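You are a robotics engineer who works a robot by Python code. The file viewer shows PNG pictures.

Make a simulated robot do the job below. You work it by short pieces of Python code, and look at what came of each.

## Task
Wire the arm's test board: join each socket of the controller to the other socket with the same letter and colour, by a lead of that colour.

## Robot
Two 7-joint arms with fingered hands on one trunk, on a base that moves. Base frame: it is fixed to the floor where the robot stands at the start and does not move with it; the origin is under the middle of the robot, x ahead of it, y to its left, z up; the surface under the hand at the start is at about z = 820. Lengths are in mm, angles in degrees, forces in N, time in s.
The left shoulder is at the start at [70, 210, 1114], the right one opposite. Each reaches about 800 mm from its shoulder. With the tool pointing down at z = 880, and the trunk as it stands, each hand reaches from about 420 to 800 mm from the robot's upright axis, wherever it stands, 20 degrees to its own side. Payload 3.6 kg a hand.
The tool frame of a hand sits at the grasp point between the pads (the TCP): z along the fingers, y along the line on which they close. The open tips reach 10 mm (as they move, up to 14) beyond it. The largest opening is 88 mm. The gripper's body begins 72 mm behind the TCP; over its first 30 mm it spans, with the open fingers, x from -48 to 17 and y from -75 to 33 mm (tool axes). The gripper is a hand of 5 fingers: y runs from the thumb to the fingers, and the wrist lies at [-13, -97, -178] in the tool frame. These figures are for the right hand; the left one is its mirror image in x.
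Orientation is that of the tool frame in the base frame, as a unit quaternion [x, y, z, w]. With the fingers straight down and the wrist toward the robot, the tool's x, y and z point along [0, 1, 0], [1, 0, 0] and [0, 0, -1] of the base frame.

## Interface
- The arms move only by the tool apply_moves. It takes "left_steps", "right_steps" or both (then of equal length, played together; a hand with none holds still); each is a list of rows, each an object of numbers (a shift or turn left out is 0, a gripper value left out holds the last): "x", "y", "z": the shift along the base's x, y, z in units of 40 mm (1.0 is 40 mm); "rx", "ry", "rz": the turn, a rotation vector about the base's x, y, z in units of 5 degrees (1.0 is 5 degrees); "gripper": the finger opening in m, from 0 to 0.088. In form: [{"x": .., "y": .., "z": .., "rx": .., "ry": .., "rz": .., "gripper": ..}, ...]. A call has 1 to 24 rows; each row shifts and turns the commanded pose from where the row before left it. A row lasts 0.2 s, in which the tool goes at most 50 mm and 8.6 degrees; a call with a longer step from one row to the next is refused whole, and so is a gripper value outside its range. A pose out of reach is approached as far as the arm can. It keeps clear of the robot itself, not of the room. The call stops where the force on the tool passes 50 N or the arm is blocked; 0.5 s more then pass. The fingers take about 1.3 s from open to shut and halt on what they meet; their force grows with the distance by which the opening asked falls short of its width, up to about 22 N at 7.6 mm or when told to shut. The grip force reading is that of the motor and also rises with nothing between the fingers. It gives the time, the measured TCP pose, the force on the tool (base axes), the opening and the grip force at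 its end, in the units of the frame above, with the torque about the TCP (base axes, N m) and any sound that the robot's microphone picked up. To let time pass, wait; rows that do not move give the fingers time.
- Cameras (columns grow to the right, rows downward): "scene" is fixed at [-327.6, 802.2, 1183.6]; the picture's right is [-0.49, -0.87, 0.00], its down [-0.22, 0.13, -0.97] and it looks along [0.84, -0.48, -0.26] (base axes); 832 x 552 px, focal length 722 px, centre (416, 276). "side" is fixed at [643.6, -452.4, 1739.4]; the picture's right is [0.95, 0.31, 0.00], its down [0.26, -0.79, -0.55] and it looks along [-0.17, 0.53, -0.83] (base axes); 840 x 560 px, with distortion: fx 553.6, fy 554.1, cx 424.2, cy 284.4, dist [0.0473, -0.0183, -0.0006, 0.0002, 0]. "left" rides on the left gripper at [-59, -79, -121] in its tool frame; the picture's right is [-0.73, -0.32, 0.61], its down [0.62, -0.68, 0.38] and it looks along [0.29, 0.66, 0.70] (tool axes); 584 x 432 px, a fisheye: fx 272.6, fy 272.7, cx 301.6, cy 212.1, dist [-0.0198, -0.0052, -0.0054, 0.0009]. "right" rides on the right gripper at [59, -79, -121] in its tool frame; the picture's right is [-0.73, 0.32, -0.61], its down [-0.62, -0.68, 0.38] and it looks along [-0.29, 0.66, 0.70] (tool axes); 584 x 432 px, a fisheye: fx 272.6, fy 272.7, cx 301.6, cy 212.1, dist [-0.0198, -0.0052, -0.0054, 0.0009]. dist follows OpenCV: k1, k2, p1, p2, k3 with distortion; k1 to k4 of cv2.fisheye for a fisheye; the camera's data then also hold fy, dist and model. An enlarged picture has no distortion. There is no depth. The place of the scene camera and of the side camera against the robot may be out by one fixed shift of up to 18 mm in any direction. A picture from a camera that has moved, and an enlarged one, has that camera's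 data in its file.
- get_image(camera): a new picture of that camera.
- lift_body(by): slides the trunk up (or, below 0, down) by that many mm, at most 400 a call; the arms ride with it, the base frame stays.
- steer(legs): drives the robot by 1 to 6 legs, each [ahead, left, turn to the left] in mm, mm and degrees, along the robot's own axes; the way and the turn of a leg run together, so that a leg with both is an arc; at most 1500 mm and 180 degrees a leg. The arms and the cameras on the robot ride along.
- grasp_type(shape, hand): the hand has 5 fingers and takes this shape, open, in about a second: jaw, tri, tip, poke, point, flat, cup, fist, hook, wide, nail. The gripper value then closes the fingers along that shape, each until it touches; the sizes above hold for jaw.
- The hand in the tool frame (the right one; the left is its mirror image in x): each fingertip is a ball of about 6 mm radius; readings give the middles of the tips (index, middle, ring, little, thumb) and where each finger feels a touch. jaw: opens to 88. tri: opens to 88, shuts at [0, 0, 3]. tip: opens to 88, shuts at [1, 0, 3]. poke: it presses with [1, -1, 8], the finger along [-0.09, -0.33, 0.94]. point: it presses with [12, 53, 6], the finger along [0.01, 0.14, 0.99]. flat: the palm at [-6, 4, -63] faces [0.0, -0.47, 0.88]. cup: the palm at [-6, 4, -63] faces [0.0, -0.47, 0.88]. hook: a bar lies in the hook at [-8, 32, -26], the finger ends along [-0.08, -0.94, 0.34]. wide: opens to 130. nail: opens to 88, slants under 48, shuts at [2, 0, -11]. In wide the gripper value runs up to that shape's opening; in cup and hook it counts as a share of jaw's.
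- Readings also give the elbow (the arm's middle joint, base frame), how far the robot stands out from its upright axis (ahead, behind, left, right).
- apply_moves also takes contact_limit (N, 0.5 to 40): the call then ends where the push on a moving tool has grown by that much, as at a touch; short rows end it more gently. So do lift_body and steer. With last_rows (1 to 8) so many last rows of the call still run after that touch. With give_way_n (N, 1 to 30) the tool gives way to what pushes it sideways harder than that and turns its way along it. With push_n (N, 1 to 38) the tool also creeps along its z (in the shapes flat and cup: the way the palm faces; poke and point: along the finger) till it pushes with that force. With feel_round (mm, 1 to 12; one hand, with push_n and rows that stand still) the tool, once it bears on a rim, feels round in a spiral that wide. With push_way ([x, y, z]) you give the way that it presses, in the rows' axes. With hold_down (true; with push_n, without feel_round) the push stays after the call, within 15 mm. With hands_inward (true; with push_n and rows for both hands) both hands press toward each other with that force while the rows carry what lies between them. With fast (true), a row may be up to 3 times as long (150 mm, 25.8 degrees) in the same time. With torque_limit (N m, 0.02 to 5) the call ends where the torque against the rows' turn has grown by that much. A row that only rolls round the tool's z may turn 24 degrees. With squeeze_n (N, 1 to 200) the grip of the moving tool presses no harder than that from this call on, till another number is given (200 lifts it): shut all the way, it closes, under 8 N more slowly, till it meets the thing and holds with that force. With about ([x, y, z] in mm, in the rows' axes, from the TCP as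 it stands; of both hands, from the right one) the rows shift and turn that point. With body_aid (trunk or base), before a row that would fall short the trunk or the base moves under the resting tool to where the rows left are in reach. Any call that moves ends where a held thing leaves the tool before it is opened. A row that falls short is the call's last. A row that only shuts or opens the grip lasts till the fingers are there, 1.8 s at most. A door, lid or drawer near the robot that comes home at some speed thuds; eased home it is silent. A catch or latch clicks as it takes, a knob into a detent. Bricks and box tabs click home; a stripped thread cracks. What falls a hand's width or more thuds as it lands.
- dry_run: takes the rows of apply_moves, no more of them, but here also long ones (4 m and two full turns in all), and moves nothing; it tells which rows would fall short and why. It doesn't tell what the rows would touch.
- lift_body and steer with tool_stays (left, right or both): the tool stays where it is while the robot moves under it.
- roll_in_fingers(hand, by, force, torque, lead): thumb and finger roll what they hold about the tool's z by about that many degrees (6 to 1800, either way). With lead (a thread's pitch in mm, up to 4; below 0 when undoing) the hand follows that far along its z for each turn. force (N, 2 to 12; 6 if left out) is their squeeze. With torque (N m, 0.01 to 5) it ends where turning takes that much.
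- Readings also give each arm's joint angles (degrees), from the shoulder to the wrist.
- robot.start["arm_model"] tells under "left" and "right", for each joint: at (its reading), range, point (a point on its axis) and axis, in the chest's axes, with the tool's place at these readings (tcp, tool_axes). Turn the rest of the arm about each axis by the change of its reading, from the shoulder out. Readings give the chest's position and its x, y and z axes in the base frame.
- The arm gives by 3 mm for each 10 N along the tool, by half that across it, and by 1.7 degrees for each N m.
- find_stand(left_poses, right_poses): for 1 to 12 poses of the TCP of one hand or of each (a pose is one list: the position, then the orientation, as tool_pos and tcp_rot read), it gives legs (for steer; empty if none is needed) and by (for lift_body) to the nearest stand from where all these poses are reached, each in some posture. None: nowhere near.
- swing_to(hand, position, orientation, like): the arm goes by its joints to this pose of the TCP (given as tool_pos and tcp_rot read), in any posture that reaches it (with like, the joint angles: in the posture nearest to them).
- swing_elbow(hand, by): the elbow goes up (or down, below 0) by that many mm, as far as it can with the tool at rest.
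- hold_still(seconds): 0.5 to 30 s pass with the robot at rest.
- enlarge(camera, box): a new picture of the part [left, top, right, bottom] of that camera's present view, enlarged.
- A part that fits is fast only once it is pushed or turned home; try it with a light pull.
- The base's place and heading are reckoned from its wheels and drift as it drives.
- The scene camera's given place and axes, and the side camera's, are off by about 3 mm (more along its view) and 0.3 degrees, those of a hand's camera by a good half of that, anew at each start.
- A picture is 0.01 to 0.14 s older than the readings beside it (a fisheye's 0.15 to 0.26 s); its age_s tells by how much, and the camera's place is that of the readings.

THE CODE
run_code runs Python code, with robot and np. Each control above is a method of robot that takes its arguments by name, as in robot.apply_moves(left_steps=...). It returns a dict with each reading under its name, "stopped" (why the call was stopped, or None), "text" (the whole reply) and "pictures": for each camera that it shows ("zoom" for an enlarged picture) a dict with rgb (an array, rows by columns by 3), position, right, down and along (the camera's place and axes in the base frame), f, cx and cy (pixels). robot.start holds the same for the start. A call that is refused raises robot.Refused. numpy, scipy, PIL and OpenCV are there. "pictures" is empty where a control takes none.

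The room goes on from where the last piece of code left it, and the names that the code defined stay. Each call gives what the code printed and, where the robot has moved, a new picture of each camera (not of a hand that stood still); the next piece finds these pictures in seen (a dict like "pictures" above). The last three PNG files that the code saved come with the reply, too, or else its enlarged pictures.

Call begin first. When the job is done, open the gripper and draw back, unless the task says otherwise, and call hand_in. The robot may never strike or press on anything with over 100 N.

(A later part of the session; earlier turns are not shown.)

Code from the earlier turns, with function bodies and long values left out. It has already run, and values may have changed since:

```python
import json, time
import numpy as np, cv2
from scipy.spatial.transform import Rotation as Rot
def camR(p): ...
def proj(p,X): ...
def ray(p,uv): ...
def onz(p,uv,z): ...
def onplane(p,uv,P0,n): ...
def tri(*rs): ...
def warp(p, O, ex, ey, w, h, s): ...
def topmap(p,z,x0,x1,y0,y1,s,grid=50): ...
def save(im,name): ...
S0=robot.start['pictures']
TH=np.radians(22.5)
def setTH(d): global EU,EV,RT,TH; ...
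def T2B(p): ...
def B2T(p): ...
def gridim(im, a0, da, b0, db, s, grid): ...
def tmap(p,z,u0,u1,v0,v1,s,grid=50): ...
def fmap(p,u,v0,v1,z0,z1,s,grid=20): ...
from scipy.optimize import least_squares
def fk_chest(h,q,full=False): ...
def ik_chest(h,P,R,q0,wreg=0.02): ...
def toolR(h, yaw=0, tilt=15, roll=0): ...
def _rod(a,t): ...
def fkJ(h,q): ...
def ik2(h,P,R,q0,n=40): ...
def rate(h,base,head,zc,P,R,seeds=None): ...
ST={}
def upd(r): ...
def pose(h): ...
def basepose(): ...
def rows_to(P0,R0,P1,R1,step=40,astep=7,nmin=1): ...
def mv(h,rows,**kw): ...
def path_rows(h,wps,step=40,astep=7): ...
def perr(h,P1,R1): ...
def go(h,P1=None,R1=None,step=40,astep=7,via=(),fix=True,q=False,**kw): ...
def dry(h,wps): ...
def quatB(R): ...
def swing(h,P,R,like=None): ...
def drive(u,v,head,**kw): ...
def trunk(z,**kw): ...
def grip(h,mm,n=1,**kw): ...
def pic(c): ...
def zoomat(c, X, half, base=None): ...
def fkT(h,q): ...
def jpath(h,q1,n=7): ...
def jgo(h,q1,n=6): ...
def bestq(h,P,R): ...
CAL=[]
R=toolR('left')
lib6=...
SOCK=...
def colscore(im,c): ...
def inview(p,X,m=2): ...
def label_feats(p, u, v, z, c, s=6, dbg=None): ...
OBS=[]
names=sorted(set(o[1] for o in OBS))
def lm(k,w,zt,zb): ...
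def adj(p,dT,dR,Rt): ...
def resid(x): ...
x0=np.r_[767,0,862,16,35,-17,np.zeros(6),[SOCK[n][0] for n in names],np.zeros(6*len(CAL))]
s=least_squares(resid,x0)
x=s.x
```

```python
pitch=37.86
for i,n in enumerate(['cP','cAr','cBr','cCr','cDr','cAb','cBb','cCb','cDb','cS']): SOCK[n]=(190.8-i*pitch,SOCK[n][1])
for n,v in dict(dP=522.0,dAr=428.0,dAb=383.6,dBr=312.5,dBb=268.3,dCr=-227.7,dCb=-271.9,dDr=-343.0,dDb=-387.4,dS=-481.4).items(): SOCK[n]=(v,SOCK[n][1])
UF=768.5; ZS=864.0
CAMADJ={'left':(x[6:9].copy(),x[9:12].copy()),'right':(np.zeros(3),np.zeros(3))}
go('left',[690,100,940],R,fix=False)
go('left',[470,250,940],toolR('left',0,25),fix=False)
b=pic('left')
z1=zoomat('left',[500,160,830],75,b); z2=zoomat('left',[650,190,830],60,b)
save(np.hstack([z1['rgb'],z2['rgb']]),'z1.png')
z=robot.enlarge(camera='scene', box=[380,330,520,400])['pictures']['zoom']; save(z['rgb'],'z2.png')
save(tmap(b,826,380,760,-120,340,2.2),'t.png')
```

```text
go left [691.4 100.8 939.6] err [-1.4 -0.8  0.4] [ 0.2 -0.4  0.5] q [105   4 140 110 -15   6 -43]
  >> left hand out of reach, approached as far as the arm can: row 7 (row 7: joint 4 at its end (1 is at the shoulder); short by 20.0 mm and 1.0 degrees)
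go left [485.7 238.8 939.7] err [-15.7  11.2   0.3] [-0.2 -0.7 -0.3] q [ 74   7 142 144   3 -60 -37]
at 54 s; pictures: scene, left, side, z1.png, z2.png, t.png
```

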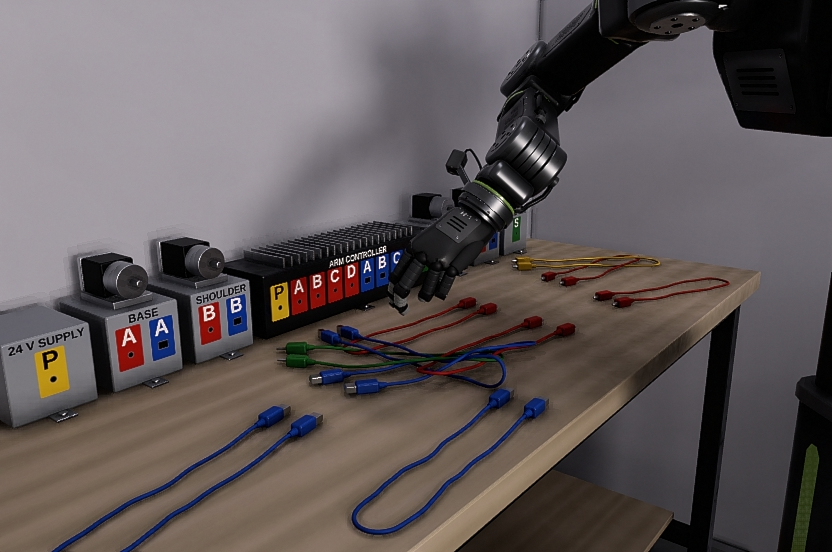

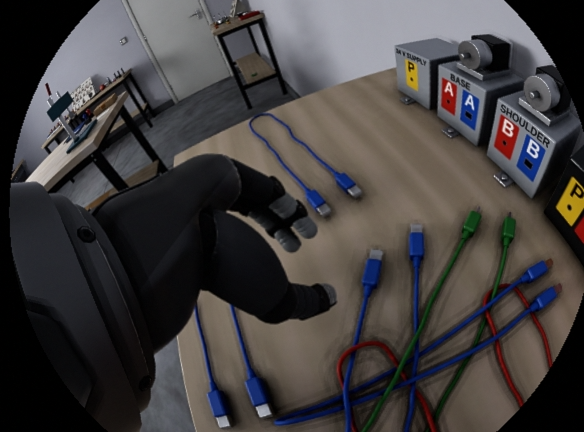

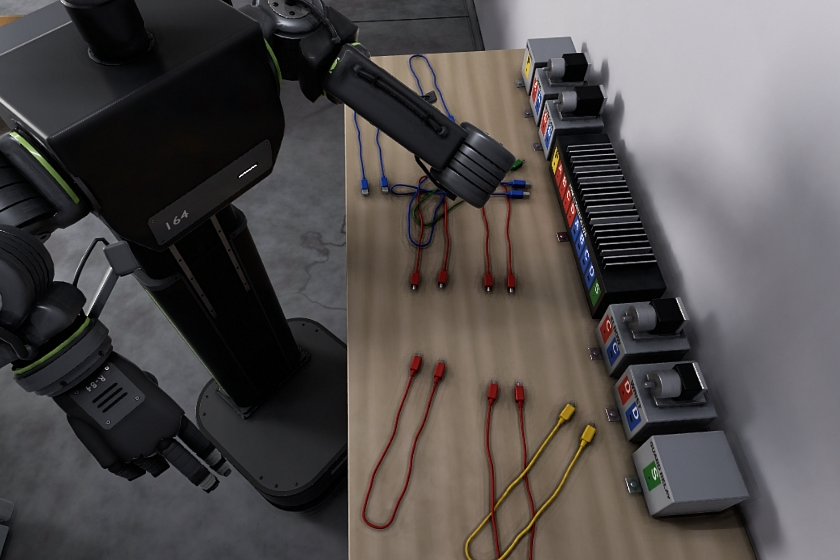

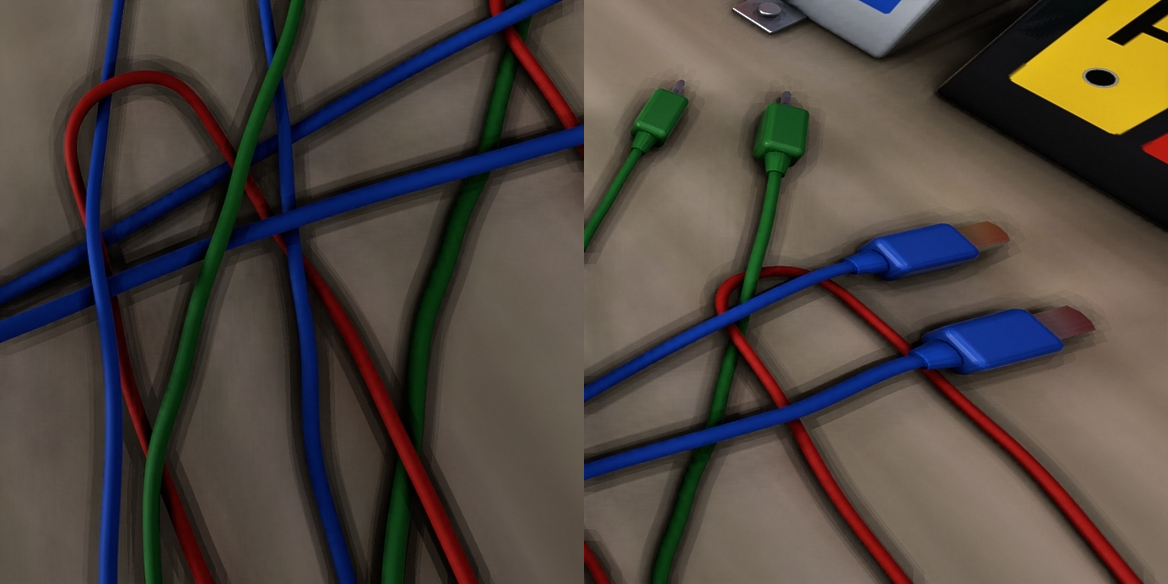

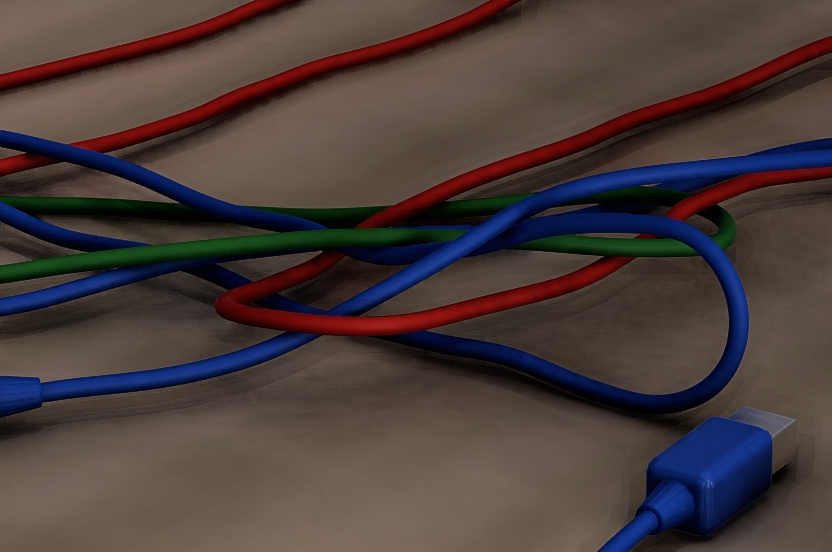

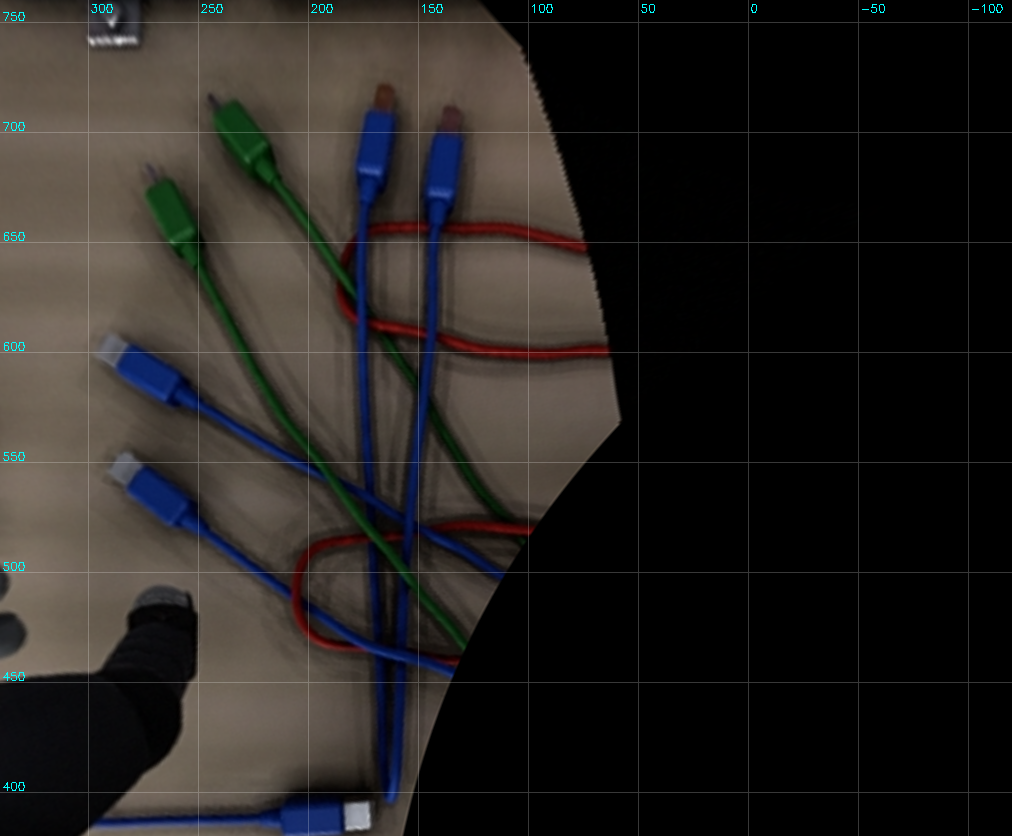

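```python
bl=pic('left'); bs=pic('scene'); bd=pic('side')
OFF={'scene':np.array([10,3,3.]),'side':np.array([12,18,3.])}
V={}
for nm,X in dict(B3a=[537,265,831],B4b=[688,137,831],Ga=[662,262,831],B2b=[388,198,831]).items():
    X=np.array(X,float)
    V[nm]=[zoomat('left',X,40,bl),zoomat('scene',X+OFF['scene'],50,bs),zoomat('side',X+OFF['side'],50,bd)]
def crop(p,X,half,out=380):
    uv=proj(p,T2B(X)); d=np.linalg.norm(T2B(X)-p['position']); h=half*p['f']/d
    if p.get('model') is None: h/= (((T2B(X)-p['position'])@p['along'])/d)**1.5
    k=out/(2*h); M=np.array([[k,0,-k*(uv[0]-h)],[0,k,-k*(uv[1]-h)]])
    q=dict(p); q['rgb']=cv2.warpAffine(p['rgb'],M+np.array([[0,0,.5*k-.5],[0,0,.5*k-.5]]),(out,out),flags=cv2.INTER_CUBIC)
    q['f']=p['f']*k; q['fy']=p.get('fy',p['f'])*k; q['cx']=(p['cx']-(uv[0]-h))*k; q['cy']=(p['cy']-(uv[1]-h))*k
    return q
rows=[]
for nm,X in dict(B3a=[537,265,831],B4b=[688,137,831],Ga=[662,262,831],B2b=[388,198,831]).items():
    X=np.array(X,float)
    rows.append(np.hstack([crop(p,X+o,32)['rgb'] for p,o in zip(V[nm],(0,OFF['scene'],OFF['side']))]))
save(np.clip(np.vstack(rows)*1.4,0,255).astype(np.uint8),'plugs.png')
print([p['f'] for p in V['B3a']])
```

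```text
[1722.5, 6006.3, 4660.2]
at 54 s; pictures: plugs.png
```

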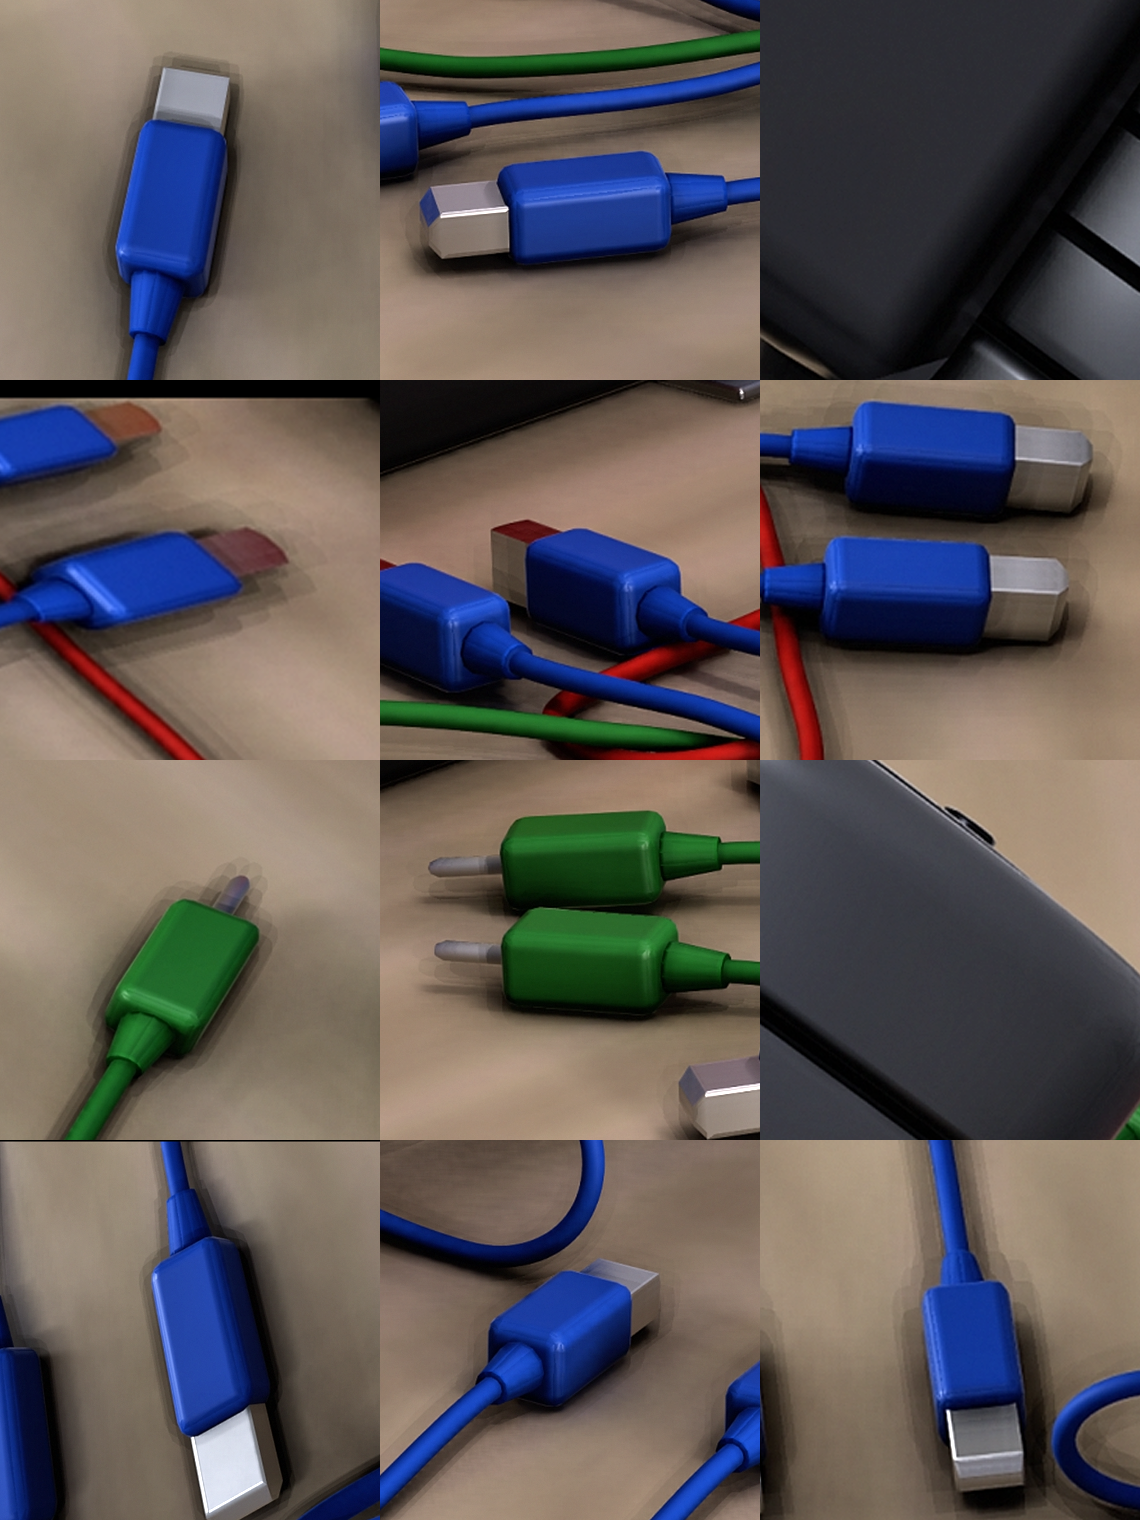

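```python
lib7=r'''
LW,LT,LB=16.25,35.4,-17.46
def lmk(nm,k):
    a,b={'H':(0,0),'TL':(LW,LT),'TR':(-LW,LT),'BL':(LW,LB),'BR':(-LW,LB)}[k]
    return np.array([UF-(0.15 if k=='H' else 0),SOCK[nm][0]+a,ZS+b])
def shiftcam(p,dT,dR=(0,0,0),piv=None):
    # dT, dR in the table frame; turn about piv (table point) or about the camera
    q=dict(p); M=Rot.from_rotvec(np.radians(T2B(dR))).as_matrix(); c=p['position'] if piv is None else T2B(piv)
    q['position']=c+M@(p['position']-c)+T2B(dT)
    for k in ('right','down','along'): q[k]=M@p[k]
    return q
def adj(p,dT,dR,Rt):
    q=dict(p); Rb=RT@Rt; M=Rb@Rot.from_rotvec(np.radians(dR)).as_matrix()@Rb.T
    q['position']=p['position']+Rb@dT
    for k in ('right','down','along'): q[k]=M@p[k]
    return q
def crop(p,X,half,out=380):
    uv=proj(p,T2B(X)); d=np.linalg.norm(T2B(X)-p['position']); h=half*p['f']/d
    if p.get('model') is None: h/= (((T2B(X)-p['position'])@p['along'])/d)**1.5
    k=out/(2*h); M=np.array([[k,0,-k*(uv[0]-h)],[0,k,-k*(uv[1]-h)]])
    q=dict(p); q['rgb']=cv2.warpAffine(p['rgb'],M+np.array([[0,0,.5*k-.5],[0,0,.5*k-.5]]),(out,out),flags=cv2.INTER_CUBIC)
    q['f']=p['f']*k; q['fy']=p.get('fy',p['f'])*k; q['cx']=(p['cx']-(uv[0]-h))*k; q['cy']=(p['cy']-(uv[1]-h))*k
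    return q
def bright(im,g=1.4): return np.clip(np.asarray(im)*g,0,255).astype(np.uint8)
'''
open('/workdir/lib7.py','w').write(lib7); exec(lib7)
go('left',[620,330,1040],toolR('left'),fix=False)
FIX={}
for cam,init,vs,half in (('scene',[-10,-3,-2.],[520,400,290,170,60,-50,-150,-260,-370,-480],70),('side',[-12,-16,-2.],[520,400,290,150,20,-100,-250,-370,-480],70)):
    b=pic(cam); Z=[zoomat(cam,np.array([UF,v,875])-init,half,b) for v in vs]
    x=np.r_[init,0,0,0]
    for it in range(2):
        ob=[]
        for p in Z:
            q=shiftcam(p,x[:3],x[3:])
            for nm,(v,col) in SOCK.items():
                if not inview(q,np.array([UF,v,870.])): continue
                f=label_feats(q,UF,v,ZS,col,s=4)
                if f: ob+=[(p,nm,k,proj(q,T2B(f[k]))) for k in f if k!='hs']
        fun=lambda x: np.r_[np.concatenate([proj(shiftcam(p,x[:3],x[3:]),T2B(lmk(nm,k)))-uv for p,nm,k,uv in ob]),(x[:3]-init)/6,x[3:]/0.3]
        s=least_squares(fun,x,loss='soft_l1'); x=s.x
        print(cam,x.round(2),len(ob),np.median(np.abs(s.fun)),sorted(set(o[1] for o in ob)))
    FIX[cam]=x
    res={}
    for p,nm,k,uv in ob:
        res.setdefault(nm,[]).append((B2T(onplane(shiftcam(p,x[:3],x[3:]),uv,T2B([UF,0,0]),EU))-lmk(nm,k))[1:])
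    print({n:tuple(np.median(r,0).round(1).tolist()) for n,r in res.items()})
```

```text
go left [ 619.5  330.5 1040.3] err [ 0.5 -0.5 -0.3] [-0.4 -0.   0.1] q [100  24 108 122 -53 -35 -28]
scene [-7.94 -9.35 -5.01  0.08 -0.1   0.26] 270 0.7665927002281308 ['cAb', 'cAr', 'cBb', 'cBr', 'cCb', 'cCr', 'cDb', 'cDr', 'cP', 'cS', 'dAb', 'dAr', 'dBb', 'dBr', 'dCb', 'dCr', 'dDb', 'dDr', 'dP', 'dS']
scene [-7.27 -9.41 -5.8   0.08 -0.13  0.24] 270 0.7581672008764997 ['cAb', 'cAr', 'cBb', 'cBr', 'cCb', 'cCr', 'cDb', 'cDr', 'cP', 'cS', 'dAb', 'dAr', 'dBb', 'dBr', 'dCb', 'dCr', 'dDb', 'dDr', 'dP', 'dS']
{'dP': (-1.4, -0.0), 'dAr': (-0.5, -0.0), 'dAb': (-0.1, -0.0), 'cP': (0.5, -0.0), 'dBr': (-0.0, -0.0), 'dBb': (0.2, -0.0), 'cAr': (0.3, 0.0), 'cBr': (0.2, 0.0), 'cCr': (0.1, 0.1), 'cDr': (-0.1, 0.1), 'cAb': (-0.2, 0.0), 'cBb': (-0.5, 0.1), 'cCb': (-0.7, 0.1), 'cDb': (-0.9, 0.1), 'cS': (-1.0, 0.0), 'dCr': (-0.3, 0.1), 'dCb': (-0.2, 0.1), 'dDr': (-0.1, 0.1), 'dDb': (0.1, 0.1), 'dS': (0.9, 0.0)}
side [-14.45  -6.46   2.15  -0.32  -0.08  -0.13] 120 0.6127793491457965 ['cAb', 'cAr', 'cBb', 'cBr', 'cCb', 'cCr', 'cDb', 'cDr', 'cP', 'cS', 'dAb', 'dAr', 'dBb', 'dBr', 'dCb', 'dCr', 'dDb', 'dDr', 'dS']
side [-14.5   -6.35   2.22  -0.33  -0.08  -0.13] 120 0.6025938166266656 ['cAb', 'cAr', 'cBb', 'cBr', 'cCb', 'cCr', 'cDb', 'cDr', 'cP', 'cS', 'dAb', 'dAr', 'dBb', 'dBr', 'dCb', 'dCr', 'dDb', 'dDr', 'dS']
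{'dAr': (-0.3, -0.4), 'dAb': (0.1, -0.4), 'dBr': (0.5, -0.4), 'dBb': (0.6, -0.4), 'cP': (1.7, -0.6), 'cAr': (0.8, -0.5), 'cBr': (0.8, -0.4), 'cCr': (0.6, -0.4), 'cDr': (0.5, -0.3), 'cAb': (0.0, -0.4), 'cBb': (-0.1, -0.1), 'cCb': (-0.2, -0.1), 'cDb': (-0.5, -0.0), 'cS': (-0.5, -0.0), 'dCr': (0.0, -0.1), 'dCb': (0.0, -0.1), 'dDr': (-0.3, -0.4), 'dDb': (-0.1, -0.1), 'dS': (0.4, -0.1)}
at 55 s; pictures: scene, left, side, 131_zoom.png, 132_zoom.png, 133_zoom.png
```

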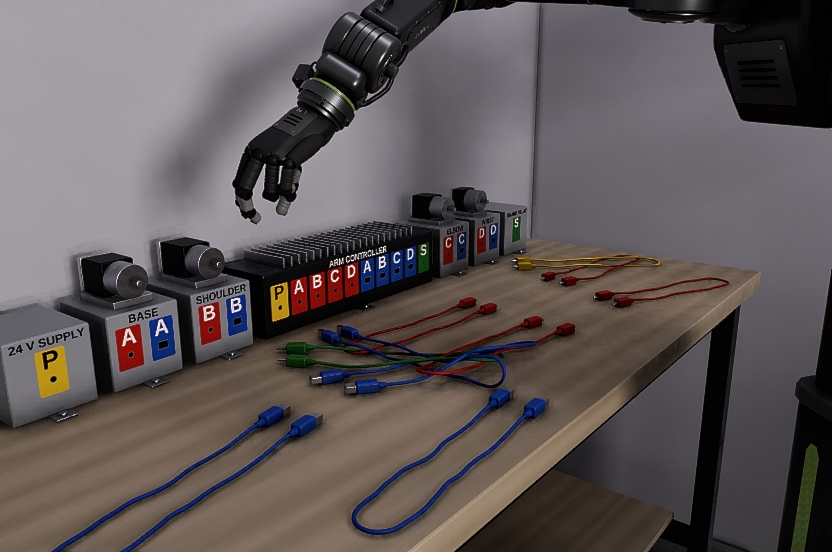

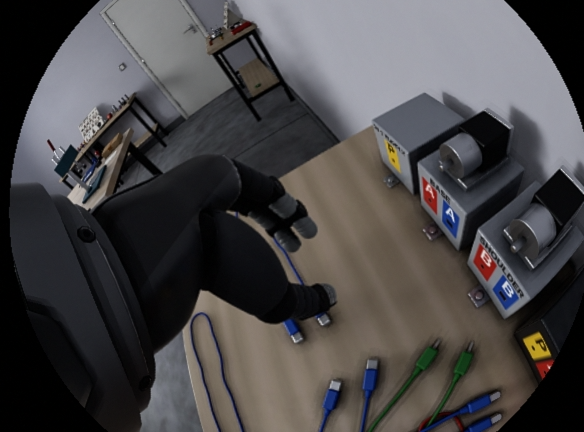

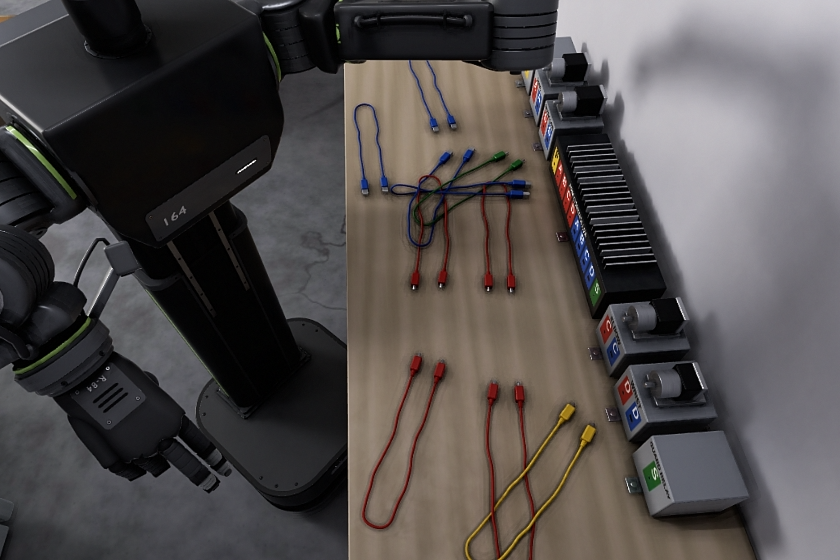

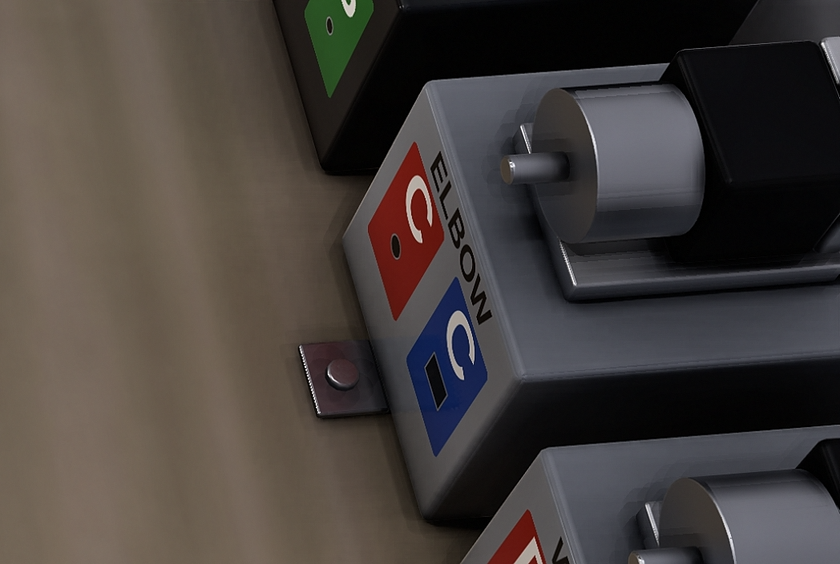

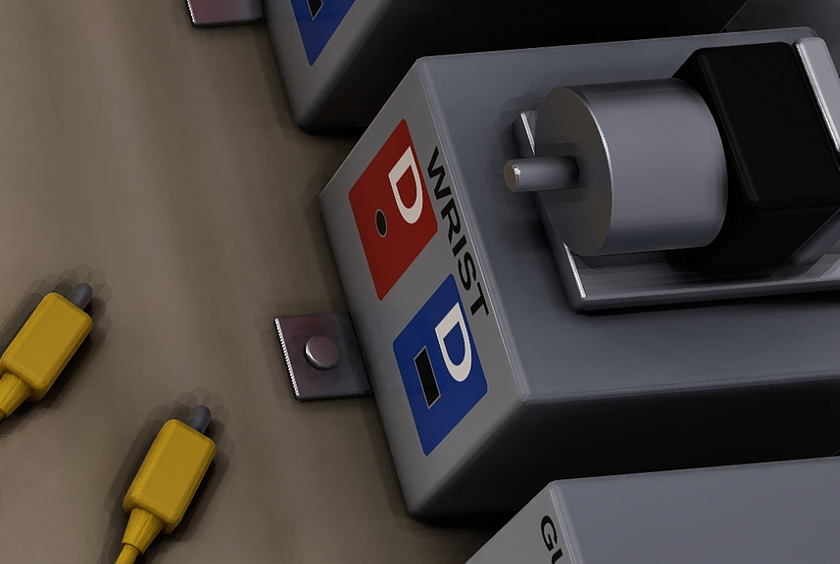

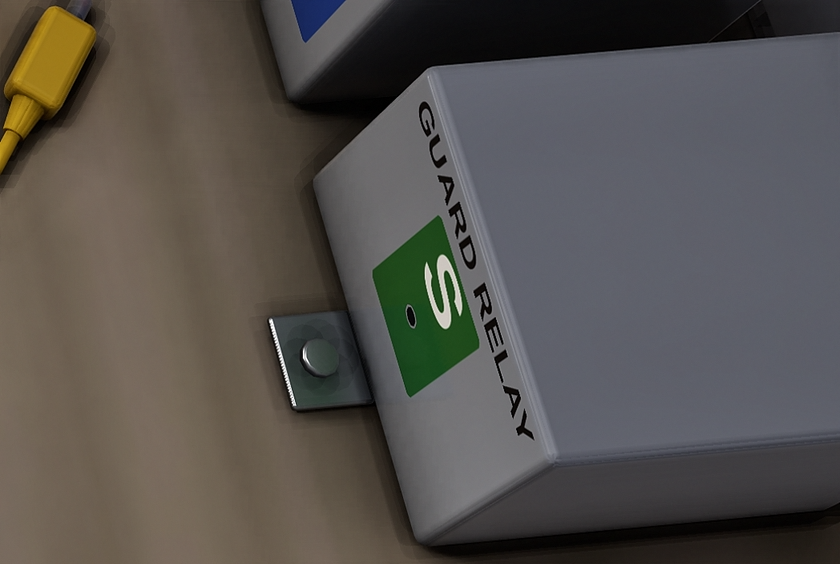

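```python
VC=20.3
for i,n in enumerate(['cP','cAr','cBr','cCr','cDr','cAb','cBb','cCb','cDb','cS']): SOCK[n]=(VC+171-i*38,SOCK[n][1])
for n,v in dict(dP=500,dAr=407,dAb=363,dBr=292,dBb=248,dCr=-248,dCb=-292,dDr=-363,dDb=-407,dS=-500).items(): SOCK[n]=(VC+v,SOCK[n][1])
for cam,vs,half in (('scene',[520,400,290,170,60,-50,-150,-260,-370,-480],70),('side',[400,290,150,20,-100,-250,-370,-480],70)):
    x=FIX[cam]; b=pic(cam); Z=[zoomat(cam,np.array([UF,v,875])-x[:3],half,b) for v in vs]
    ob=[]
    for p in Z:
        q=shiftcam(p,x[:3],x[3:])
        for nm,(v,col) in SOCK.items():
            if not inview(q,np.array([UF,v,870.])): continue
            f=label_feats(q,UF,v,ZS,col,s=4)
            if f: ob+=[(p,nm,k,proj(q,T2B(f[k]))) for k in f if k!='hs']
    fun=lambda x: np.r_[np.concatenate([proj(shiftcam(p,x[:3],x[3:]),T2B(lmk(nm,k)))-uv for p,nm,k,uv in ob]),(x[:3]-[-10,-8,-2])/4,x[3:]/0.2]
    s=least_squares(fun,x,loss='soft_l1'); x=s.x; FIX[cam]=x
    print(cam,x.round(2),len(ob),np.median(np.abs(s.fun)))
    res={};rk={}
    for p,nm,k,uv in ob:
        e=(B2T(onplane(shiftcam(p,x[:3],x[3:]),uv,T2B([UF,0,0]),EU))-lmk(nm,k))[1:]; res.setdefault(nm,[]).append(e); rk.setdefault(k,[]).append(e)
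    print({n:tuple(np.median(r,0).round(1).tolist()) for n,r in res.items()}); print({n:tuple(np.median(r,0).round(2).tolist()) for n,r in rk.items()})
lib8=r'''
from scipy.spatial import ConvexHull
from scipy.ndimage import map_coordinates
DIM={'b':dict(L=26,W=15,H=12.5,r=2,Lp=14,pw=12,ph=8.5),'r':dict(L=26,W=15,H=14,r=2,Lp=10,pr=2.75),'y':dict(L=26,W=15,H=14,r=2,Lp=10,pr=2.75),'g':dict(L=26,W=15,H=14,r=2,Lp=14,pr=1.75)}
BOOT=[10,4.2,2.9]
_i=np.arange(160)+.5; _ph=np.arccos(1-2*_i/160); _t=np.pi*(1+5**.5)*_i
SPH=np.c_[np.cos(_t)*np.sin(_ph),np.sin(_t)*np.sin(_ph),np.cos(_ph)]
SPH=np.vstack([SPH,np.eye(3),-np.eye(3)])
_a=np.linspace(0,2*np.pi,32,endpoint=False); CIR=np.c_[0*_a,np.cos(_a),np.sin(_a)]
SG=np.array([[a,b,c] for a in (-1,1) for b in (-1,1) for c in (-1,1)],float)
_pairs=[(i,j) for i in range(8) for j in range(len(SPH)) if (SPH[j]*SG[i]>=-1e-9).all()]
_SGi=SG[[i for i,j in _pairs]]; _SPj=SPH[[j for i,j in _pairs]]
def parts(d):
    body=_SGi*(np.array([d['L'],d['W'],d['H']])/2-d['r'])+_SPj*d['r']
    boot=np.vstack([CIR*BOOT[1]+[-d['L']/2,0,0],CIR*BOOT[2]+[-d['L']/2-BOOT[0],0,0]])
    x0=d['L']/2; x1=x0+d['Lp']
    if 'pr' in d: pin=np.vstack([CIR*d['pr']+[x0,0,0],CIR*d['pr']+[x1-1.5,0,0],CIR*d['pr']*.55+[x1,0,0]])
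    else: pin=np.array([[x,a*d['pw']/2,b*hh/2] for x,hh in ((x0,d['ph']),(x1-2,d['ph']),(x1,d['ph']-4)) for a in (-1,1) for b in (-1,1)])
    return body,boot,pin
def pj(p,P,R,M): return proj(p,T2B(M@R.T+P))
def inhull(h,q,m=0): return (q@h.equations[:,:2].T+h.equations[:,2]).max(1)<m
def contour(p,P,R,d,sp=0.8,occ=None,useboot=True):
    ps=parts(d); uv=[pj(p,P,R,m) for m in ps]; hs=[ConvexHull(u) for u in uv]
    k=np.sqrt(hs[0].volume/(d['L']*d['W']*1.2)); out=[]
    for pi in ((0,1) if useboot else (0,)):
        vs=hs[pi].vertices; U=uv[pi][vs]; U2=np.roll(U,-1,0); ln=np.linalg.norm(U2-U,axis=1); cs=np.r_[0,np.cumsum(ln)]
        s=np.arange(0,cs[-1],sp*k); e=np.searchsorted(cs,s,side='right')-1; t=(s-cs[e])/ln[e]
        q=U[e]+(U2[e]-U[e])*t[:,None]; dn=(U2[e]-U[e])/ln[e][:,None]; n=np.c_[dn[:,1],-dn[:,0]]
        ok=~inhull(hs[2],q,0.8*k)&~inhull(hs[1-pi],q,0.8*k)
        if pi==1:
            M=ps[1]; xx=M[vs[e],0]*(1-t)+M[np.roll(vs,-1)[e],0]*t; ok&=(xx>-d['L']/2-BOOT[0]+1)
        if occ is not None: ok&=~occ(q)
        out+=[(pi,vs[e[i]],np.roll(vs,-1)[e[i]],t[i],q[i],n[i]) for i in np.flatnonzero(ok)]
    return out,k
def edges(p,c,cont,k,rng):
    if ('sc'+c) not in p: p['sc'+c]=cv2.GaussianBlur(colscore(p['rgb'],c),(0,0),0.9)
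    sc=p['sc'+c]; res=[]; ds=np.arange(-rng*k-0.7*k,rng*k+0.7*k,0.5); H,W=sc.shape; w=max(2,int(round(0.6*k/0.5)))
    for it in cont:
        q,n=it[4],it[5]
        if not(3<q[0]<W-3 and 3<q[1]<H-3): continue
        xy=q+ds[:,None]*n-0.5; a=map_coordinates(sc,[xy[:,1],xy[:,0]],order=1,mode='nearest')
        cr=np.flatnonzero((a[:-1]>=0.5)&(a[1:]<0.5)); cr=cr[(cr>=w)&(cr<len(a)-w-1)]
        cr=[i for i in cr if a[i-w]>0.6 and a[i+w+1]<0.4]
        if not cr: continue
        i=min(cr,key=lambda i:abs(ds[i])); th=(a[i-w]+a[i+w+1])/2; seg=a[i-w:i+w+2]; j=np.flatnonzero((seg[:-1]>=th)&(seg[1:]<th))[0]
        dd=ds[i-w+j]+0.5*(seg[j]-th)/(seg[j]-seg[j+1]); res.append(it[:4]+(q+dd*n,n))
    return res
def pack(E): return [np.array([e[i] for e in E]) for i in range(6)]
def eres(p,P,R,d,pk,k):
    ps=parts(d); allp=np.vstack(ps[:2]); o=pk[0]*len(ps[0]); M=allp[o+pk[1]]*(1-pk[3][:,None])+allp[o+pk[2]]*pk[3][:,None]
    return ((pj(p,P,R,M)-pk[4])*pk[5]).sum(1)/k
def draw(p,P,R,d,g=1.4,pts=None,extra=()):
    im=bright(p['rgb'],g).copy()
    for m,colr in zip(parts(d),((255,255,255),(255,255,255),(0,255,255))):
        u=pj(p,P,R,m)-.5; h=ConvexHull(u); cv2.polylines(im,[np.round(u[h.vertices]*16).astype(np.int32)],True,colr,1,cv2.LINE_AA,4)
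    if pts is not None:
        for q in pts: cv2.circle(im,tuple(int(a) for a in np.round(q-.5)),1,(255,0,255),-1)
    for X,colr in extra:
        q=proj(p,T2B(X))-.5; cv2.drawMarker(im,tuple(int(a) for a in np.round(q)),colr,cv2.MARKER_CROSS,10,1)
    return im
def fitplug(views,c,P0,R0,sP=(5,5,5),sR=(10,10,10),rngs=(4,3,2,1.2,0.8),shift=None,occ=None,dims=(),Pinit=None,Rinit=None):
    # sP, sR: priors in the plug's own axes ; shift: per view prior (mm) of a picture shift
    P0=np.asarray(P0,float); d0=dict(DIM[c]); nv=len(views); shift=np.array(shift if shift is not None else [0.3]*nv,float)
    x=np.r_[np.zeros(6+2*nv),[d0[a] for a in dims]]
    if Pinit is not None: x[:3]=R0.T@(np.asarray(Pinit)-P0)
    if Rinit is not None: x[3:6]=np.degrees(Rot.from_matrix(R0.T@Rinit).as_rotvec())
    def un(x):
        d=dict(d0); d.update(zip(dims,x[6+2*nv:])); return P0+R0@x[:3],R0@Rot.from_rotvec(np.radians(x[3:6])).as_matrix(),d
    def sv(i,x):
        q=dict(views[i]); q['position']=q['position']+q['right']*x[6+2*i]+q['down']*x[7+2*i]; return q
    for rng in rngs:
        P,R,d=un(x); D=[]
        for i,p in enumerate(views):
            if ('sc'+c) not in p: p['sc'+c]=cv2.GaussianBlur(colscore(p['rgb'],c),(0,0),0.9)
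            q=sv(i,x); cont,k=contour(q,P,R,d,occ=None if occ is None else occ[i]); E=edges(q,c,cont,k,rng)
            if len(E)>3: D.append((i,pack(E),k,len(cont)))
        def f(x):
            P,R,d=un(x); r=[eres(sv(i,x),P,R,d,pk,k) for i,pk,k,_ in D]; r=np.concatenate(r) if r else np.zeros(0)
            sc=0.12*rng+0.03; r=np.sign(r)*np.sqrt(np.log1p((r/sc)**2))*sc/0.35
            return np.r_[r,x[:3]/sP,x[3:6]/sR,x[6:6+2*nv]/np.repeat(shift,2),[(x[6+2*nv+j]-d0[a])/3 for j,a in enumerate(dims)]]
        s=least_squares(f,x,max_nfev=12,diff_step=None,x_scale=1.0); x=s.x
    P,R,d=un(x); J=s.jac; cov=np.linalg.inv(J.T@J)
    info=dict(n=[(i,int((np.abs(eres(sv(i,x),P,R,d,pk,k))<0.3).sum()),nc) for i,pk,k,nc in D],sd=np.sqrt(np.diag(cov))[:6],shift=x[6:6+2*nv],d=d,cov=cov[:6,:6],views=[sv(i,x) for i in range(nv)],pts={i:pk[4] for i,pk,k,_ in D})
    return P,R,info
def ypr(R): 
    a=Rot.from_matrix(R).as_euler('ZYX',degrees=True); return np.array([a[0],-a[1],a[2]])   # yaw, pitch up, roll
def Rypr(y,p=0,r=0): return Rot.from_euler('ZYX',[y,-p,r],degrees=True).as_matrix()
def showfit(P,R,info,half=28,out=380,name=None,extra=(),ctr=None):
    ims=[]
    for i,p in enumerate(info['views']):
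        q=crop(p,P if ctr is None else ctr,half,out); pts=None
        if i in info['pts']: pts=(info['pts'][i]-[p['cx'],p['cy']])*q['f']/p['f']+[q['cx'],q['cy']]
        ims.append(draw(q,P,R,info['d'],pts=None,extra=extra))
    im=np.hstack(ims)
    if name: save(im,name)
    return im
def fixcam(c,p): return shiftcam(p,FIX[c][:3],FIX[c][3:])
def fzoom(c,X,half=60):
    b=fixcam(c,S0[c]); return fixcam(c,zoomat(c,X,half,b))
'''
open('/workdir/lib8.py','w').write(lib8); exec(lib8)
ims=[]
for nm,X,yaw,c in (('B3a',[537,265,831],48,'b'),('B2b',[388,198,831],-88,'b'),('Ga',[662,262,831],25,'g')):
    vs=[V[nm][0],fzoom('scene',X,50),fzoom('side',X,50)]
    t0=time.time()
    P,Rr,info=fitplug(vs,c,X,Rypr(yaw),shift=[1.5,1,1],rngs=(6,5,4,3,2))
    P,Rr,info=fitplug(vs,c,P,Rr,shift=[1.5,1,1],dims=('L','W','H','r'),rngs=(3,2,1.2,.8,.6))
    print(nm,P,ypr(Rr),info['n'],info['shift'],{k:round(float(v),2) for k,v in info['d'].items()},time.time()-t0)
    ims.append(showfit(P,Rr,info))
save(np.vstack(ims),'fit.png')
```

```text
scene [ -7.1  -10.28  -4.92   0.09  -0.08   0.26] 270 0.6512018560622721
{'dP': (-0.1, 0.0), 'dAr': (-0.1, 0.0), 'dAb': (-0.1, 0.0), 'cP': (-0.2, 0.0), 'dBr': (-0.1, 0.0), 'dBb': (-0.0, 0.0), 'cAr': (-0.2, 0.1), 'cBr': (-0.3, 0.0), 'cCr': (-0.2, 0.1), 'cDr': (-0.2, 0.1), 'cAb': (-0.2, 0.1), 'cBb': (-0.3, 0.1), 'cCb': (-0.3, 0.1), 'cDb': (-0.2, 0.1), 'cS': (-0.1, 0.1), 'dCr': (-0.1, 0.1), 'dCb': (-0.2, 0.1), 'dDr': (-0.2, 0.0), 'dDb': (-0.2, 0.1), 'dS': (-0.4, 0.0)}
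{'TL': (0.26, -0.06), 'TR': (-0.22, -0.03), 'BL': (0.23, -0.04), 'BR': (-0.15, 0.01), 'H': (-0.27, 0.11)}
side [-11.99  -7.65  -3.17  -0.13  -0.06  -0.05] 120 0.43295242641187315
{'dAr': (0.6, -0.4), 'dAb': (0.3, -0.5), 'dBr': (0.4, -0.5), 'cP': (1.1, -0.8), 'dBb': (0.2, -0.5), 'cAr': (0.2, -0.5), 'cBr': (0.0, -0.7), 'cCr': (0.2, -0.4), 'cDr': (0.1, -0.4), 'cAb': (-0.1, -0.4), 'cBb': (-0.1, -0.0), 'cCb': (0.1, -0.0), 'cDb': (0.0, 0.2), 'cS': (0.1, -0.1), 'dCr': (0.1, -0.3), 'dCb': (0.2, -0.3), 'dDr': (0.0, -0.4), 'dDb': (0.0, -0.4), 'dS': (0.1, -0.4)}
{'TL': (-0.2, 0.07), 'TR': (-0.09, 0.02), 'BL': (-0.18, 0.23), 'BR': (0.02, 0.23), 'H': (0.55, -0.54)}
B3a [535.05 265.31 829.18] [51.48 -0.43  0.8 ] [(0, 73, 89), (1, 91, 93), (2, 66, 74)] [ 1.53 -1.41  0.4   0.26 -0.53  0.01] {'L': 26.83, 'W': 14.02, 'H': 13.53, 'r': 1.88, 'Lp': 14.0, 'pw': 12.0, 'ph': 8.5} 1.3551466464996338
B2b [393.08 196.99 829.86] [-86.34   0.5    2.41] [(0, 78, 97), (1, 60, 64), (2, 72, 85)] [ 1.62 -1.14  0.77 -0.73 -0.38  0.19] {'L': 27.34, 'W': 15.02, 'H': 13.09, 'r': 2.68, 'Lp': 14.0, 'pw': 12.0, 'ph': 8.5} 1.2267792224884033
Ga [660.55 260.07 829.31] [26.73  0.63 -0.97] [(0, 90, 97), (1, 87, 104), (2, 60, 99)] [ 1.47 -1.93  0.38  0.48 -0.56  0.14] {'L': 27.47, 'W': 14.44, 'H': 12.83, 'r': 2.62, 'Lp': 14.0, 'pr': 1.75} 1.5703213214874268
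at 55 s; pictures: fit.png
```

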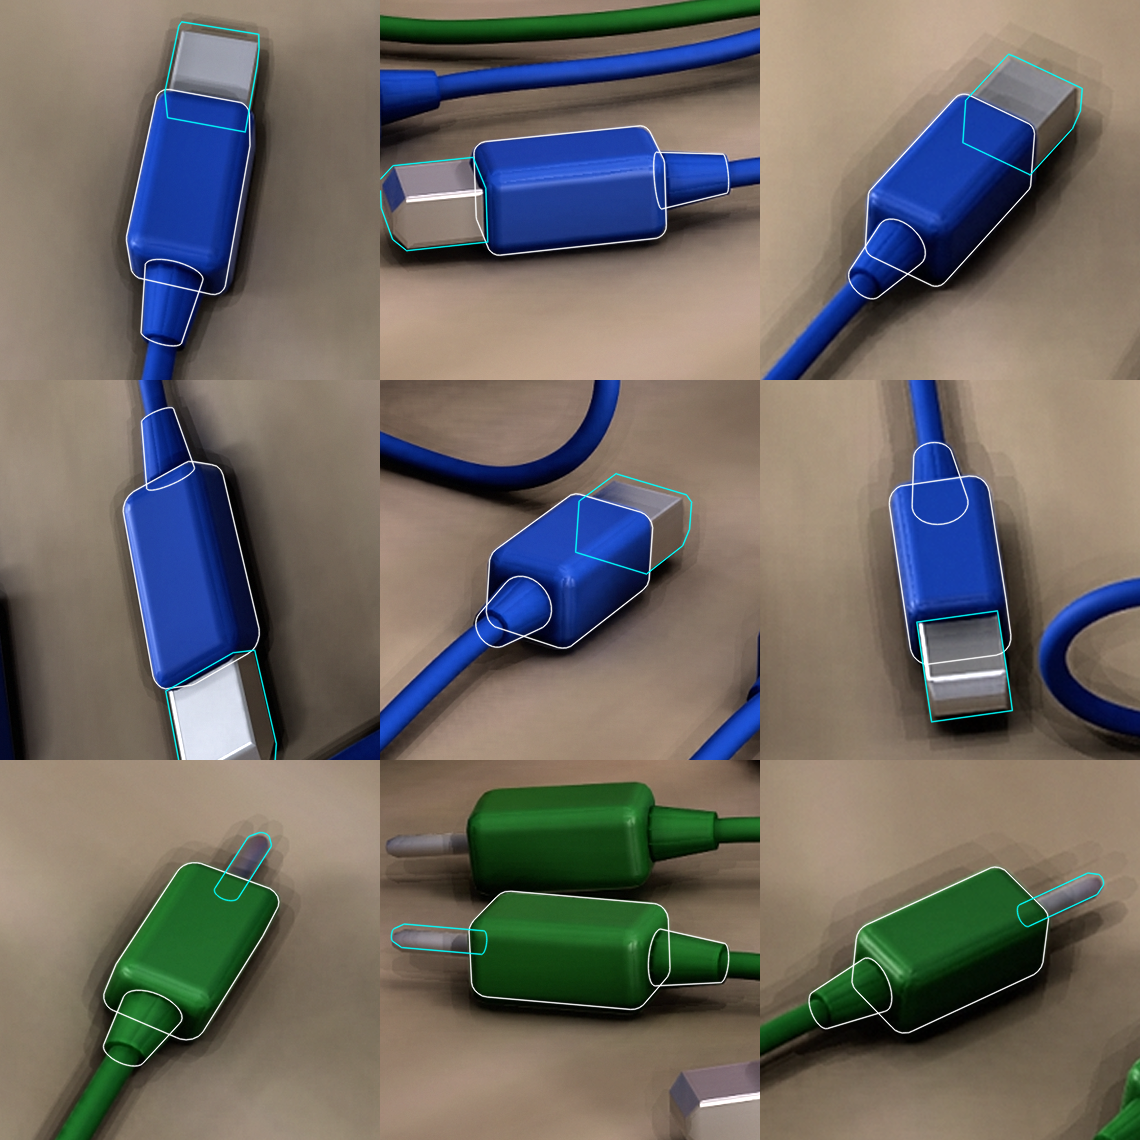

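```python
for c in DIM: DIM[c].update(L=27,W=14.4,H=13,r=2.4)
DIM['b'].update(Lp=13,pw=11.6,ph=8.4)
BOOT[:]=[9.8,4.0,2.9]
lib9=r'''
ODO=dict(t=np.zeros(3),a=0.0)
ZT=823.0; TILT=12
def RO(): return Rot.from_euler('z',ODO['a'],degrees=True).as_matrix()
def O2W(p): return RO()@B2T(p)+ODO['t']
def W2O(P): return T2B(RO().T@(np.asarray(P,float)-ODO['t']))
def pose(h): return O2W(ST[h+'_tool_pos']), RO()@RT.T@Rot.from_quat(ST[h+'_tcp_rot']).as_matrix()
def basepose():
    x,y,a=ST['robot x, y, heading']; p=O2W([x,y,0]); return p[0],p[1],a-np.degrees(TH)+ODO['a']
def dirB(d): return T2B(RO().T@np.asarray(d,float))
def dirW(d): return RO()@B2T(d)
def rows_to(P0,R0,P1,R1,step=40,astep=7,nmin=1):
    d=dirB(np.asarray(P1,float)-P0); w=np.degrees(dirB(Rot.from_matrix(R1@R0.T).as_rotvec()))
    n=int(max(nmin,np.ceil(np.linalg.norm(d)/step-1e-6),np.ceil(np.linalg.norm(w)/astep-1e-6)))
    return [dict(x=d[0]/40/n,y=d[1]/40/n,z=d[2]/40/n,rx=w[0]/5/n,ry=w[1]/5/n,rz=w[2]/5/n) for i in range(n)]
def rel(h,d,w=(0,0,0),step=40,astep=7,**kw):
    return mv(h,rows_to(np.zeros(3),np.eye(3),d,Rot.from_rotvec(np.radians(w)).as_matrix(),step,astep),**kw)
def quatB(R): return [float(a) for a in Rot.from_matrix(RT@RO().T@R).as_quat()]
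def swing(h,P,R,like=None):
    kw={} if like is None else dict(like=[float(a) for a in like])
    r=upd(robot.swing_to(hand=h,position=[float(a) for a in W2O(P)],orientation=quatB(R),**kw))
    print('swing',h,r['stopped'],pose(h)[0].round(1),np.round(ST[h+'_joint angles']).astype(int)); return r
def fkT(h,q):
    x,r,J,Pj=fkJ(h,q); C=np.array(ST['chest axes']).T; c=np.array(ST['chest position'])
    return O2W(C@x+c), RO()@RT.T@C@r, np.array([O2W(C@a+c) for a in Pj])
CAMM={'right':(np.array([59.,-79,-121]),),'left':(np.array([-59.,-79,-121]),)}
def hcam(h,p):
    q=adj(p,*CAMADJ[h],RO().T@pose(h)[1])
    return shiftcam(q,ODO['t'],[0,0,ODO['a']],piv=[0,0,0])
HB={}
def hbase(h):
    # the plain hand camera, from the readings (no picture is taken)
    if h not in HB:
        p=S0[h]; R0=Rot.from_quat(robot.start[h+'_tcp_rot']).as_matrix(); P0=np.array(robot.start[h+'_tool_pos'])
        HB[h]={k:R0.T@p[k] for k in ('right','down','along')}; HB[h]['position']=R0.T@(p['position']-P0)
    P,R=pose(h); q=dict(S0[h])
    for k in ('right','down','along'): q[k]=T2B(R@HB[h][k])
    q['position']=T2B(P+R@HB[h]['position']); return q
def hzoom(h,X,half=55): return hcam(h,zoomat(h,X,half,hbase(h)))
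def force(h,mean=False): 
    return dirW(ST[h+'_mean force'] if mean else ST[h+'_ft_force'])
def graspfor(h,P,yaw,back=2.5,tilt=None,pitch=0):
    tilt=TILT if tilt is None else tilt
    R=toolR(h,yaw,tilt+pitch); d=Rypr(yaw)[:,0]
    return np.array([P[0],P[1],P[2]+3.8])-back*d, R
def tips(h):
    P,R=pose(h); return np.array(ST[h+'_fingertips'])@R.T+P
def thumbocc(h,p,rad=7.8):
    P,R=pose(h); t=np.array(ST[h+'_fingertips'][4]); sx=-1 if h=='left' else 1
    pts=[t+a*np.array([sx*0.12,-0.45,-0.88]) for a in np.arange(0,45,3)]
    cs=[R@a+P for a in pts]
    def occ(q):
        m=np.zeros(len(q),bool); Rm=camR(p)
        dirs=np.c_[(q[:,0]-p['cx'])/p['f'],(q[:,1]-p['cy'])/p.get('fy',p['f']),np.ones(len(q))]@Rm; dirs/=np.linalg.norm(dirs,axis=1)[:,None]
        for c in cs: m|=np.linalg.norm(np.cross(dirs,T2B(c)-p['position']),axis=1)<rad
        return m
    return occ
def blank(): save(np.zeros((8,8,3),np.uint8),'blank.png')
'''
open('/workdir/lib9.py','w').write(lib9); exec(lib9)
h='left'
Pp=np.array([660.5,260,829.5]); yaw=26.7
G,RG=graspfor(h,Pp,yaw)
print(dry(h,[(G+[0,0,45],RG),(G,RG)]))
grip(h,27)
go(h,G+[0,0,40],RG,fix=False)
p=hzoom(h,Pp,50)
P,Rr,info=fitplug([p],'g',Pp,Rypr(yaw),sP=(4,4,0.3),sR=(1,1,8),shift=[0.01],occ=[thumbocc(h,p)])
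print(P,ypr(Rr),info['n'],info['sd'])
showfit(P,Rr,info,half=40,out=500,name='fit.png');
```

```text
every row is in reach
left fingertips at the last pose, as now bent (base frame): [[496.0, 513.0, 831.0], [488.0, 502.0, 827.0], [492.0, 467.0, 873.0], [487.0, 458.0, 876.0], [525.0, 479.0, 830.0]]
go left [660.5 259.5 870.7] err [-2.2 -0.6  2.6] [ 0.1  0.2 -0.1] q [ 98  36 146  92 -29  17 -29]
[662.62 261.19 829.55] [26.46 -0.05 -0.31] [(0, 43, 71)] [0.17 0.17 0.3  0.98 0.97 0.93]
at 58 s; pictures: scene, left, side, fit.png
```

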